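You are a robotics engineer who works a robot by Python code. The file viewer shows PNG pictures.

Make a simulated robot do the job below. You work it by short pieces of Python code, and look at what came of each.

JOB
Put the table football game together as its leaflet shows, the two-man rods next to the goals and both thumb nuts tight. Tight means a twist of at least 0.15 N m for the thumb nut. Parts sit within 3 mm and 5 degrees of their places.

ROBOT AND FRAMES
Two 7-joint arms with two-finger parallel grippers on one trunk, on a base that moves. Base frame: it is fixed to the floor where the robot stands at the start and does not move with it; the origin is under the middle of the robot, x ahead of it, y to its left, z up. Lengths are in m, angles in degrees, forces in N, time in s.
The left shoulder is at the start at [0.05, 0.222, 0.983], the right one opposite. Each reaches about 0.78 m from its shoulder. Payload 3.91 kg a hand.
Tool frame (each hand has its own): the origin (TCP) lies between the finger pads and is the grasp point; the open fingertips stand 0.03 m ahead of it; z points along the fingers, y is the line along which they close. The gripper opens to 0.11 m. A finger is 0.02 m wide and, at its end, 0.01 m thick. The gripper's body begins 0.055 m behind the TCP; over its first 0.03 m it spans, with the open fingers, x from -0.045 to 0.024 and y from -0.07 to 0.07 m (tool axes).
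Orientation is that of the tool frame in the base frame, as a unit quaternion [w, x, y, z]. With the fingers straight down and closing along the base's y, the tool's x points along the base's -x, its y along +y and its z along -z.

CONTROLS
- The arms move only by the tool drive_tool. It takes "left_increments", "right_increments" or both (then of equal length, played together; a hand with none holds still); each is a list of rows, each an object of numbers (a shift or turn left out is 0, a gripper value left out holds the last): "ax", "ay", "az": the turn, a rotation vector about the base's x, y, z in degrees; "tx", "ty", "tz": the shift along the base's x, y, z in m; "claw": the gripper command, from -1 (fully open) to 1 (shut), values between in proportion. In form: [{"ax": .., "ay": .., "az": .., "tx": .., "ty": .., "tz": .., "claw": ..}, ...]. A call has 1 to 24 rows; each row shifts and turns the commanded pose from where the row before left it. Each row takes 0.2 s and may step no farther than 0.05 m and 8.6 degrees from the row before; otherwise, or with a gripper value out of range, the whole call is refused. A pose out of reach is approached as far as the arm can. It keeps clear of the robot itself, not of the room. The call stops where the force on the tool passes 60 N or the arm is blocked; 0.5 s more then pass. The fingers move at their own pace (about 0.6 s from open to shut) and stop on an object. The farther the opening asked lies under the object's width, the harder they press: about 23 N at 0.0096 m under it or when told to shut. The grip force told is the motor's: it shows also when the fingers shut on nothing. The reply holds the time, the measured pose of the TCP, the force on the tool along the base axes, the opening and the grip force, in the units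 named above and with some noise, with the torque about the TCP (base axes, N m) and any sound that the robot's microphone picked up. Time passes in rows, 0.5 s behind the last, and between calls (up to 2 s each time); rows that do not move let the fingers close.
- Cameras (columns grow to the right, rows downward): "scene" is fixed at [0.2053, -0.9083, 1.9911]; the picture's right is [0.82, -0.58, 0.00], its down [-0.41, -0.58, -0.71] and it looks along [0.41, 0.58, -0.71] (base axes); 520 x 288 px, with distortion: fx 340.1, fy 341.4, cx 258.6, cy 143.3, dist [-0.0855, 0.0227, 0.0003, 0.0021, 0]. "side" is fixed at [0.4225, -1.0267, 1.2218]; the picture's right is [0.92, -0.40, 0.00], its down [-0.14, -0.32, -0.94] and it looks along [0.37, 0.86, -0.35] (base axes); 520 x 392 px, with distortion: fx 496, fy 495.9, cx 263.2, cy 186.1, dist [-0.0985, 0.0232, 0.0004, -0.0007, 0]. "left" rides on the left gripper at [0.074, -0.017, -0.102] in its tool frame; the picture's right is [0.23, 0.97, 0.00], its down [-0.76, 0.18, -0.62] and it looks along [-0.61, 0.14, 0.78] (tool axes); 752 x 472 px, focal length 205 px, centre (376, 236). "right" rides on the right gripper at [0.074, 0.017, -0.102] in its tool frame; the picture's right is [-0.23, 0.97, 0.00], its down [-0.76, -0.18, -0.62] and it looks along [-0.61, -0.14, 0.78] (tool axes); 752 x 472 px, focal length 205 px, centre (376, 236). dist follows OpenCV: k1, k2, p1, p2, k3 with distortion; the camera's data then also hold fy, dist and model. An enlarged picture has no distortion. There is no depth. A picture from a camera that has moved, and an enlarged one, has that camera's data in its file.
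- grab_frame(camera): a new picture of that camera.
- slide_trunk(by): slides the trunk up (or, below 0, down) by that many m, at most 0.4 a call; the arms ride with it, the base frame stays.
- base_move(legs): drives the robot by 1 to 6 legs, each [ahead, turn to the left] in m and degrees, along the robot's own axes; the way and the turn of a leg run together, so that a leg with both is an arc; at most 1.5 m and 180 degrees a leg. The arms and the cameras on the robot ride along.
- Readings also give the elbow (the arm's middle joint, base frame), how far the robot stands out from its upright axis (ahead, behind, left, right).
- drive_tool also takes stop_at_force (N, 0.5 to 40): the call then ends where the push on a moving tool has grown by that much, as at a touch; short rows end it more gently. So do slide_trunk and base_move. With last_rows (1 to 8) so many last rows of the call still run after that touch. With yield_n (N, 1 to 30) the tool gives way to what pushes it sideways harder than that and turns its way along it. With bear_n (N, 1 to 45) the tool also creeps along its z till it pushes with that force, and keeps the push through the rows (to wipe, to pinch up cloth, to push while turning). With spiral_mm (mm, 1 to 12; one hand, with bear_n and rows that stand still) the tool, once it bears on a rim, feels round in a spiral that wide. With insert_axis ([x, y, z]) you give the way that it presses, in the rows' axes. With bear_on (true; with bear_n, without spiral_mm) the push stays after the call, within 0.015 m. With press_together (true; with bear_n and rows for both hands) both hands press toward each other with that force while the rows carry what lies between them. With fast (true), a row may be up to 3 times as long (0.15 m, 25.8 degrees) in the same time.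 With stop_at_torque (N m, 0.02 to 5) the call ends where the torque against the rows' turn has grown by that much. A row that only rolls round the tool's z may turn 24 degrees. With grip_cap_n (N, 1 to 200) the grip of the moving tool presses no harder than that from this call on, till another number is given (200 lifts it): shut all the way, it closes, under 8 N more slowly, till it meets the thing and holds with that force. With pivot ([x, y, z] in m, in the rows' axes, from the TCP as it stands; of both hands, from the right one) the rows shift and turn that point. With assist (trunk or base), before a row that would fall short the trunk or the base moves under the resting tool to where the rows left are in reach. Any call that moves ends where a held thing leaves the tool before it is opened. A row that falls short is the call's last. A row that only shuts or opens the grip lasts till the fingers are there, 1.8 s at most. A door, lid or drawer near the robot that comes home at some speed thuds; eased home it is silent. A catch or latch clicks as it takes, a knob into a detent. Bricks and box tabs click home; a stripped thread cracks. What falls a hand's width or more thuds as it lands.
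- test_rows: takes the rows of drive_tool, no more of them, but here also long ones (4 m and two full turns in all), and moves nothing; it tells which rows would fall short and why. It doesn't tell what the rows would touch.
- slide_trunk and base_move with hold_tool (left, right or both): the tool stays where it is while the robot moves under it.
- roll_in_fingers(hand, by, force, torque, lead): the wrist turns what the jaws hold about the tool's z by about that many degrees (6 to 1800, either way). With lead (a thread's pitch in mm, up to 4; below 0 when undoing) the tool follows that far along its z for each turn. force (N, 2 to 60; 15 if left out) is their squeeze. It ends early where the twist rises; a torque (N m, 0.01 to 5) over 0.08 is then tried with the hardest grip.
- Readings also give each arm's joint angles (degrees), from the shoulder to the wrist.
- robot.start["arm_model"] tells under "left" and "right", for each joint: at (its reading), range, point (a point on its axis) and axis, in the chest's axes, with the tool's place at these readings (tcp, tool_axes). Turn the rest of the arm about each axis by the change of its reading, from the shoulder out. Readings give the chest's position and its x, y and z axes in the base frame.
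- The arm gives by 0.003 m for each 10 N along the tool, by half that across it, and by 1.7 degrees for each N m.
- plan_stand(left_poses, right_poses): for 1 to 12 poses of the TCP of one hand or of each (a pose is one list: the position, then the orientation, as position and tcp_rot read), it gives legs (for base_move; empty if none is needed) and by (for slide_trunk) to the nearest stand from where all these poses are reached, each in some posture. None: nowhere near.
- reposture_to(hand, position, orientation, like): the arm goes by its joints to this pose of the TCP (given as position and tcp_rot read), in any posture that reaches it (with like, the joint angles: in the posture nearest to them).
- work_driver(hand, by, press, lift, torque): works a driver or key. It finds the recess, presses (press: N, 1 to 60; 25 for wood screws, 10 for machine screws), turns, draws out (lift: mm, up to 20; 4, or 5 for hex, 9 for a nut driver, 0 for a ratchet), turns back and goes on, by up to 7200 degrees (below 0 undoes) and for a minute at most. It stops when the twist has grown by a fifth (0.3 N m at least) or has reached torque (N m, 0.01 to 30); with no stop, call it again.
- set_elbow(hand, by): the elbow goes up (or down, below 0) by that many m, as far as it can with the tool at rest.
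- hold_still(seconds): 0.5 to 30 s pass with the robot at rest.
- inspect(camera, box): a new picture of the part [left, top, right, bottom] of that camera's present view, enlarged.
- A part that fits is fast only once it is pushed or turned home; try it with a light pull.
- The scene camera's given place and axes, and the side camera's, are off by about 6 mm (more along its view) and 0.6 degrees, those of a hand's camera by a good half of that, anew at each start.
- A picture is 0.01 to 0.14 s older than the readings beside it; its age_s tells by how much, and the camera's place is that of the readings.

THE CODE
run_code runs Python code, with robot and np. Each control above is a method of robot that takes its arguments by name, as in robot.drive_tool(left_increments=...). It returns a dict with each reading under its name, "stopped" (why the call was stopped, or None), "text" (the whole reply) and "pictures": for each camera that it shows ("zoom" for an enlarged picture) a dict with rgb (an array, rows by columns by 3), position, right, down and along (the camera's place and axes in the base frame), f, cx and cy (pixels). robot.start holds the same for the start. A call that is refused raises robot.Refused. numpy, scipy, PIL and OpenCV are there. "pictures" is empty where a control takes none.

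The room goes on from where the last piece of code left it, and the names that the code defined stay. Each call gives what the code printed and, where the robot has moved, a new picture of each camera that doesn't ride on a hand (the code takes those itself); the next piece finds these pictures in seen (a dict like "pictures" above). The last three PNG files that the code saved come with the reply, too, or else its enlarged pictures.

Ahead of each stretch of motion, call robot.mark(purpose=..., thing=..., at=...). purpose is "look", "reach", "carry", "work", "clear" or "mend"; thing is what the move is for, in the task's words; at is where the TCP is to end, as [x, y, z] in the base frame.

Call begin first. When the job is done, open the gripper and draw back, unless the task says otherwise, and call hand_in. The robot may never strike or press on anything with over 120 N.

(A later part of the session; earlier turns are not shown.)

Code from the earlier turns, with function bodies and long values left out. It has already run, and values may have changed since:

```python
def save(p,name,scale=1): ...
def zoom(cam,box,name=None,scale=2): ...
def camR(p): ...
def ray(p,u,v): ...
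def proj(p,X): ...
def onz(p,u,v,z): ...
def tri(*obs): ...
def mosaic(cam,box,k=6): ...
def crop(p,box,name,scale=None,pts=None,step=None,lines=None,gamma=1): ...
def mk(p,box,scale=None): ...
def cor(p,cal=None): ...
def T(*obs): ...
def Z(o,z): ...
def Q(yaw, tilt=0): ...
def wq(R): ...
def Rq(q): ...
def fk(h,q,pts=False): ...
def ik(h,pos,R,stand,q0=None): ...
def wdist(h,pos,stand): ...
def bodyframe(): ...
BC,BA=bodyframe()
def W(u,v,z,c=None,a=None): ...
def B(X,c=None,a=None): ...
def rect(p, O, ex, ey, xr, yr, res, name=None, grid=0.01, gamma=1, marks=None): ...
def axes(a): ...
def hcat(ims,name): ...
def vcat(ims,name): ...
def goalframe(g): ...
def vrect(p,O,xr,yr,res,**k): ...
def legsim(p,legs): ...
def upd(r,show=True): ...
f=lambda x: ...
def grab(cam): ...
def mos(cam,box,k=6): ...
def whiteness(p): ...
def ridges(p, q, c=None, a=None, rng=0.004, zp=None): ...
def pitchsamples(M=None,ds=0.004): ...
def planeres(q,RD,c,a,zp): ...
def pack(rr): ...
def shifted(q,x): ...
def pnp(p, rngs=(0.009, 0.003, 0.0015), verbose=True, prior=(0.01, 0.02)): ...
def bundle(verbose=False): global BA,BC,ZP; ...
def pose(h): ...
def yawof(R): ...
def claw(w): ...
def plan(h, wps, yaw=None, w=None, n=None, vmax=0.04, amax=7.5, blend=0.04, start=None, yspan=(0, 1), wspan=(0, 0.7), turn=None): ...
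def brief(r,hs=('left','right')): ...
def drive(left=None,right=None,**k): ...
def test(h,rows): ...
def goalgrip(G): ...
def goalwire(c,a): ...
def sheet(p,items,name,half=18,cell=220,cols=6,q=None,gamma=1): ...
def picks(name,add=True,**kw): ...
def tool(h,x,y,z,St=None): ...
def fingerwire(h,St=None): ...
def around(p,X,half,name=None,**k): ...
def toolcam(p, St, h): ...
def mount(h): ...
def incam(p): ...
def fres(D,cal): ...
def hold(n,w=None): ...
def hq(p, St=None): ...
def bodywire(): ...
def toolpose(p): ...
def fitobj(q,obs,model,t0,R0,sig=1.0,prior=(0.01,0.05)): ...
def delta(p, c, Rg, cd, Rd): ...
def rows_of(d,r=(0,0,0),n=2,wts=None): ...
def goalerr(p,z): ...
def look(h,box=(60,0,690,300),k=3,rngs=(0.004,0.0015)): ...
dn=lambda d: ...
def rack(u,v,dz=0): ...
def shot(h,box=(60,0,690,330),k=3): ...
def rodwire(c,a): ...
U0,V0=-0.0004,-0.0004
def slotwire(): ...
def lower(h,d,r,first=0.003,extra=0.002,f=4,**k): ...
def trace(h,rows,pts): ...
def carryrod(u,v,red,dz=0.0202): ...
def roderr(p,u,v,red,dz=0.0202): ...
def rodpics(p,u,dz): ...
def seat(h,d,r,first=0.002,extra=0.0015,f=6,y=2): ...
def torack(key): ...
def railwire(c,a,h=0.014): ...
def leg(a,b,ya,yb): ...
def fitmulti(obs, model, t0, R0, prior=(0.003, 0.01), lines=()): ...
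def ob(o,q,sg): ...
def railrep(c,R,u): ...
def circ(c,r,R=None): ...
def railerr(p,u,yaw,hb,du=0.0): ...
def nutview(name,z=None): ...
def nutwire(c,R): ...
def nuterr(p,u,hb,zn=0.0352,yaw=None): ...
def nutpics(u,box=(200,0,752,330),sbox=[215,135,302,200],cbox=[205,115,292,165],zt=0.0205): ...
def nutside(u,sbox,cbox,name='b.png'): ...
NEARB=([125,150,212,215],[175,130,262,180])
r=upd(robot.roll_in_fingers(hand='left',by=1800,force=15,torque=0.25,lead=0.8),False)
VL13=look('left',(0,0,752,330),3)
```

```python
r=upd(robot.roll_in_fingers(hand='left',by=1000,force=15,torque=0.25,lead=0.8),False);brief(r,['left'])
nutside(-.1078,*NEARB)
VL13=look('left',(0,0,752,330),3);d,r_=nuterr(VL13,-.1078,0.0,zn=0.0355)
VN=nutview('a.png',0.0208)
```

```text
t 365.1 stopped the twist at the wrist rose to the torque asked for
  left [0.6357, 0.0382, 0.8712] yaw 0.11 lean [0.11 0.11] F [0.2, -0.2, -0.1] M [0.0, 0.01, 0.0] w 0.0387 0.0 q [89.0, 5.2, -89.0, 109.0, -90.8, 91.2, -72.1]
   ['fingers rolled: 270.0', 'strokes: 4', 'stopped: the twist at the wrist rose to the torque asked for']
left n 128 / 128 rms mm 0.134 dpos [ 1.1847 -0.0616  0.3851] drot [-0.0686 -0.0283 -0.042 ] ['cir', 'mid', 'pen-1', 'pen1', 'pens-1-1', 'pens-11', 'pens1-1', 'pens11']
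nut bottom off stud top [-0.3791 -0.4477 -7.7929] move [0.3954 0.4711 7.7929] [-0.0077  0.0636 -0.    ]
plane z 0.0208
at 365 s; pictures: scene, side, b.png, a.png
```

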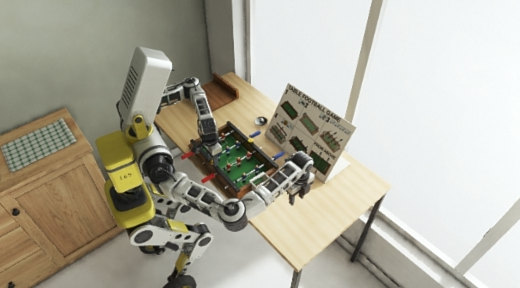

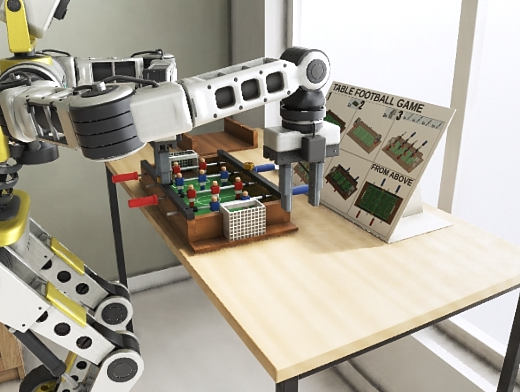

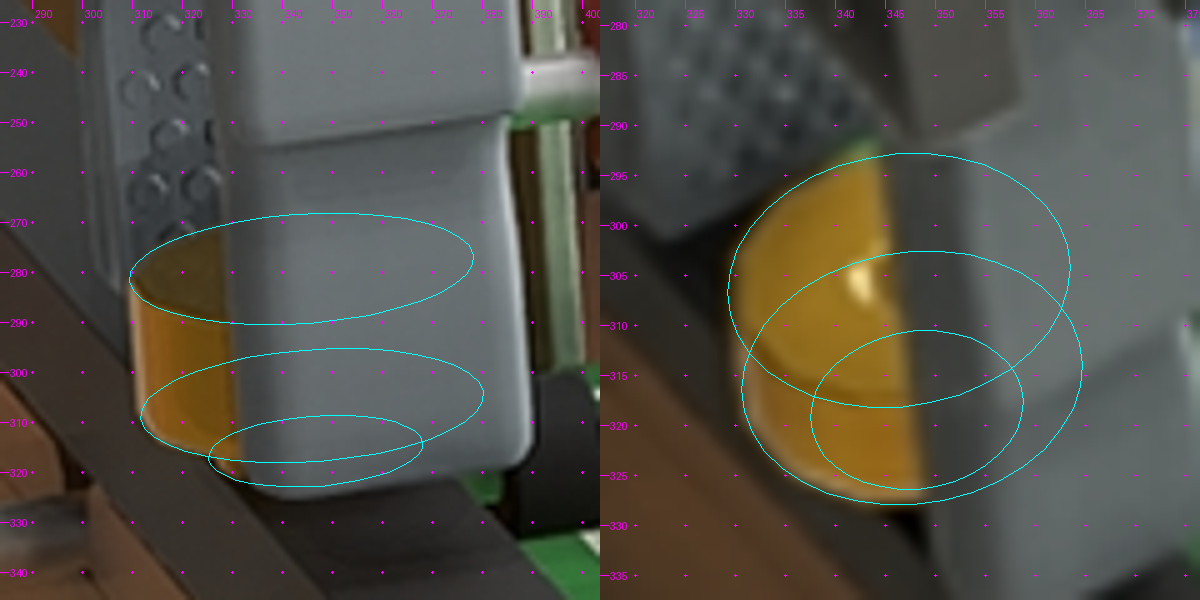

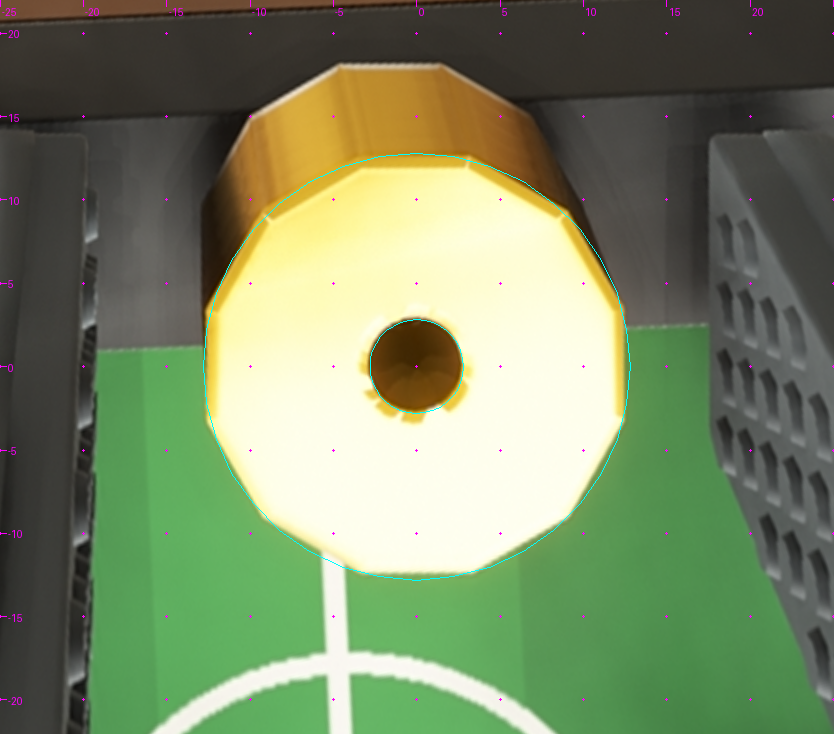

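```python
p=pose('left')[0];e=np.array([0.70,0.16,1.03])
robot.mark(purpose='clear',thing='thumb nut',at=[float(x) for x in e])
rowsL=plan('left',[[p[0],p[1],0.95],e],w=0.11,wspan=(0.25,1),blend=0.04,vmax=0.035)
drive(left=rowsL,right=hold(len(rowsL),0.11))
VF=look('left',(0,0,640,310),3)
rodl=[[W(U0+u,V0+v,0.8148) for u in((-.2,.14) if red else (-.14,.2))] for v,red in((.135,1),(.045,0),(-.045,1),(-.135,0))]
heads=[W(U0+u,V0+v,0.8298) for v,us in((.135,(-.036,.036)),(.045,(-.058,0,.058)),(-.045,(-.058,0,.058)),(-.135,(-.036,.036))) for u in us]
eu,ev=axes(BA)
rect(VF['pnp'],W(0,0,0.8298),-ev,eu,(-.25,.25),(-.22,.22),.00045,'a.png',grid=0,marks=[[(-B(h)[1]+dx,B(h)[0]+dy) for dx,dy,_ in circ([0,0,0],.006)] for h in heads])
s=mos('side',[100,125,325,260]);crop(cor(s),[120,120,1470,930],'b.png',pts=heads)
sc=mos('scene',[165,70,300,215]);crop(cor(sc),[120,120,930,990],'c.png',pts=heads)
```

```text
t 367.3 stopped None
  left [0.6997, 0.1616, 1.0283] yaw 0.23 lean [ 0.11 -0.11] F [-0.4, 0.2, -0.4] M [0.0, 0.0, 0.01] w 0.1096 0.1 q [109.3, 29.0, -80.8, 108.7, -67.8, 101.4, -92.5]
  right [0.7712, -0.3753, 0.94] yaw -87.25 lean [-0.16 -0.  ] F [0.1, 0.9, 0.0] M [-0.04, -0.03, -0.01] w 0.1094 0.1 q [98.1, 67.7, -87.8, 77.9, -88.9, 100.1, -86.4]
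   ["left joints allow a turn about the tool's z of: [80.0, -310.0]", "right joints allow a turn about the tool's z of: [250.0, -80.0]"]
left n 328 / 328 rms mm 0.114 dpos [ 1.3374 -0.5218  1.8949] drot [ 0.0024 -0.2327 -0.0047] ['cir', 'end1', 'mid', 'pen-1', 'pen1', 'pens-1-1', 'pens-11', 'pens1-1', 'pens11', 'side-1', 'side1']
at 367 s; pictures: scene, side, a.png, b.png, c.png
```

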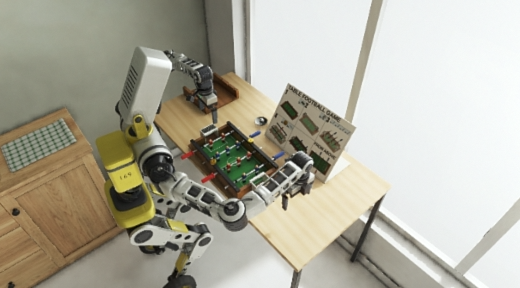

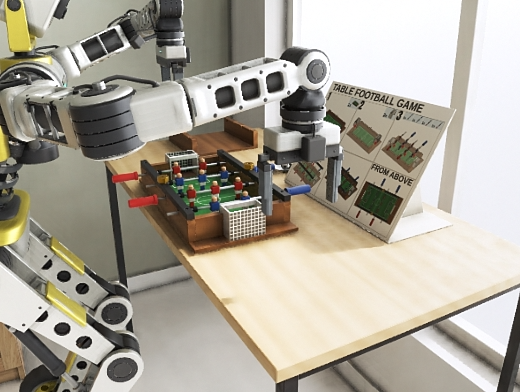

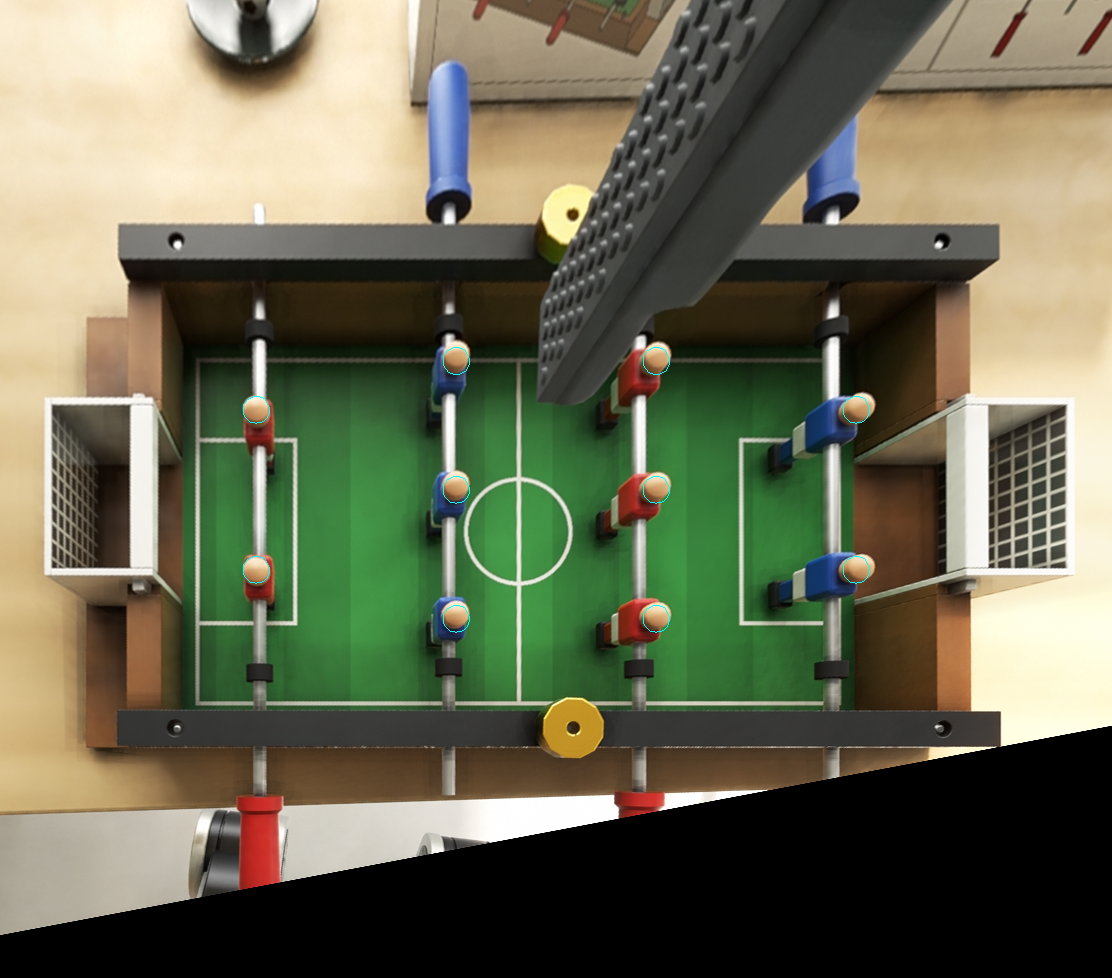

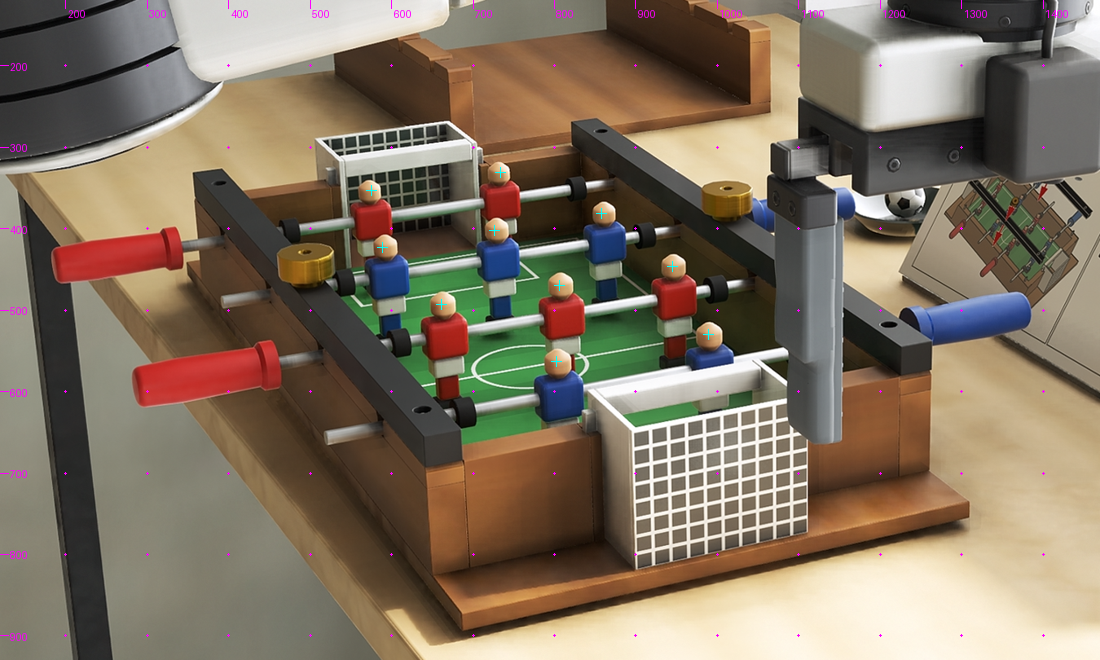

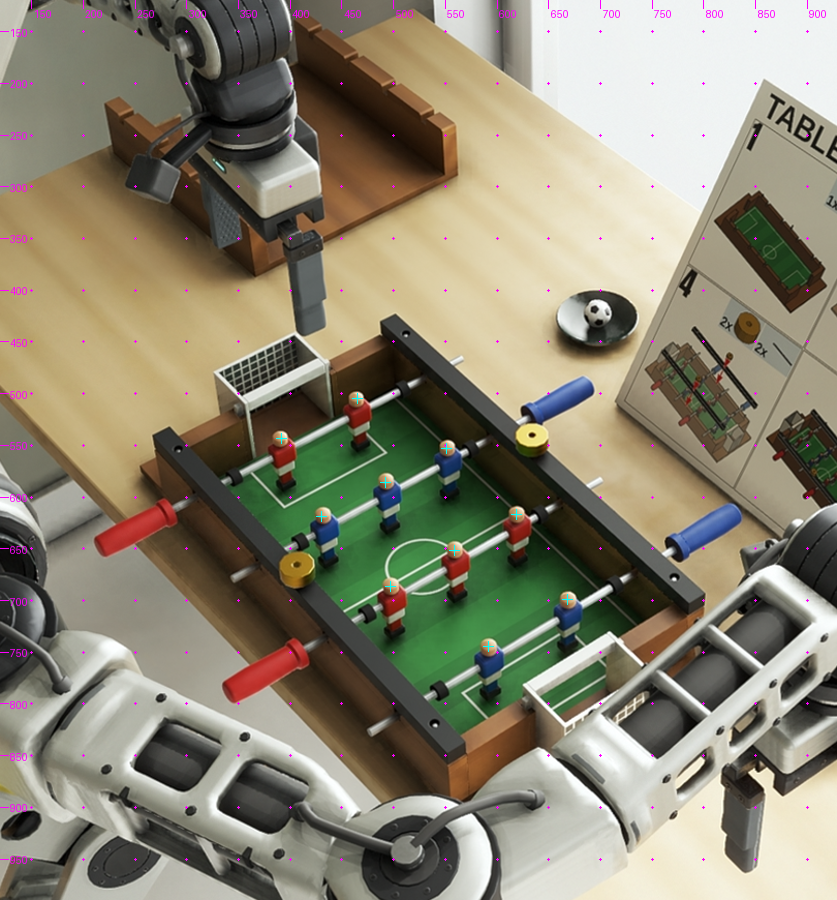

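Request:
hand_in()

```text
Handed in.
```

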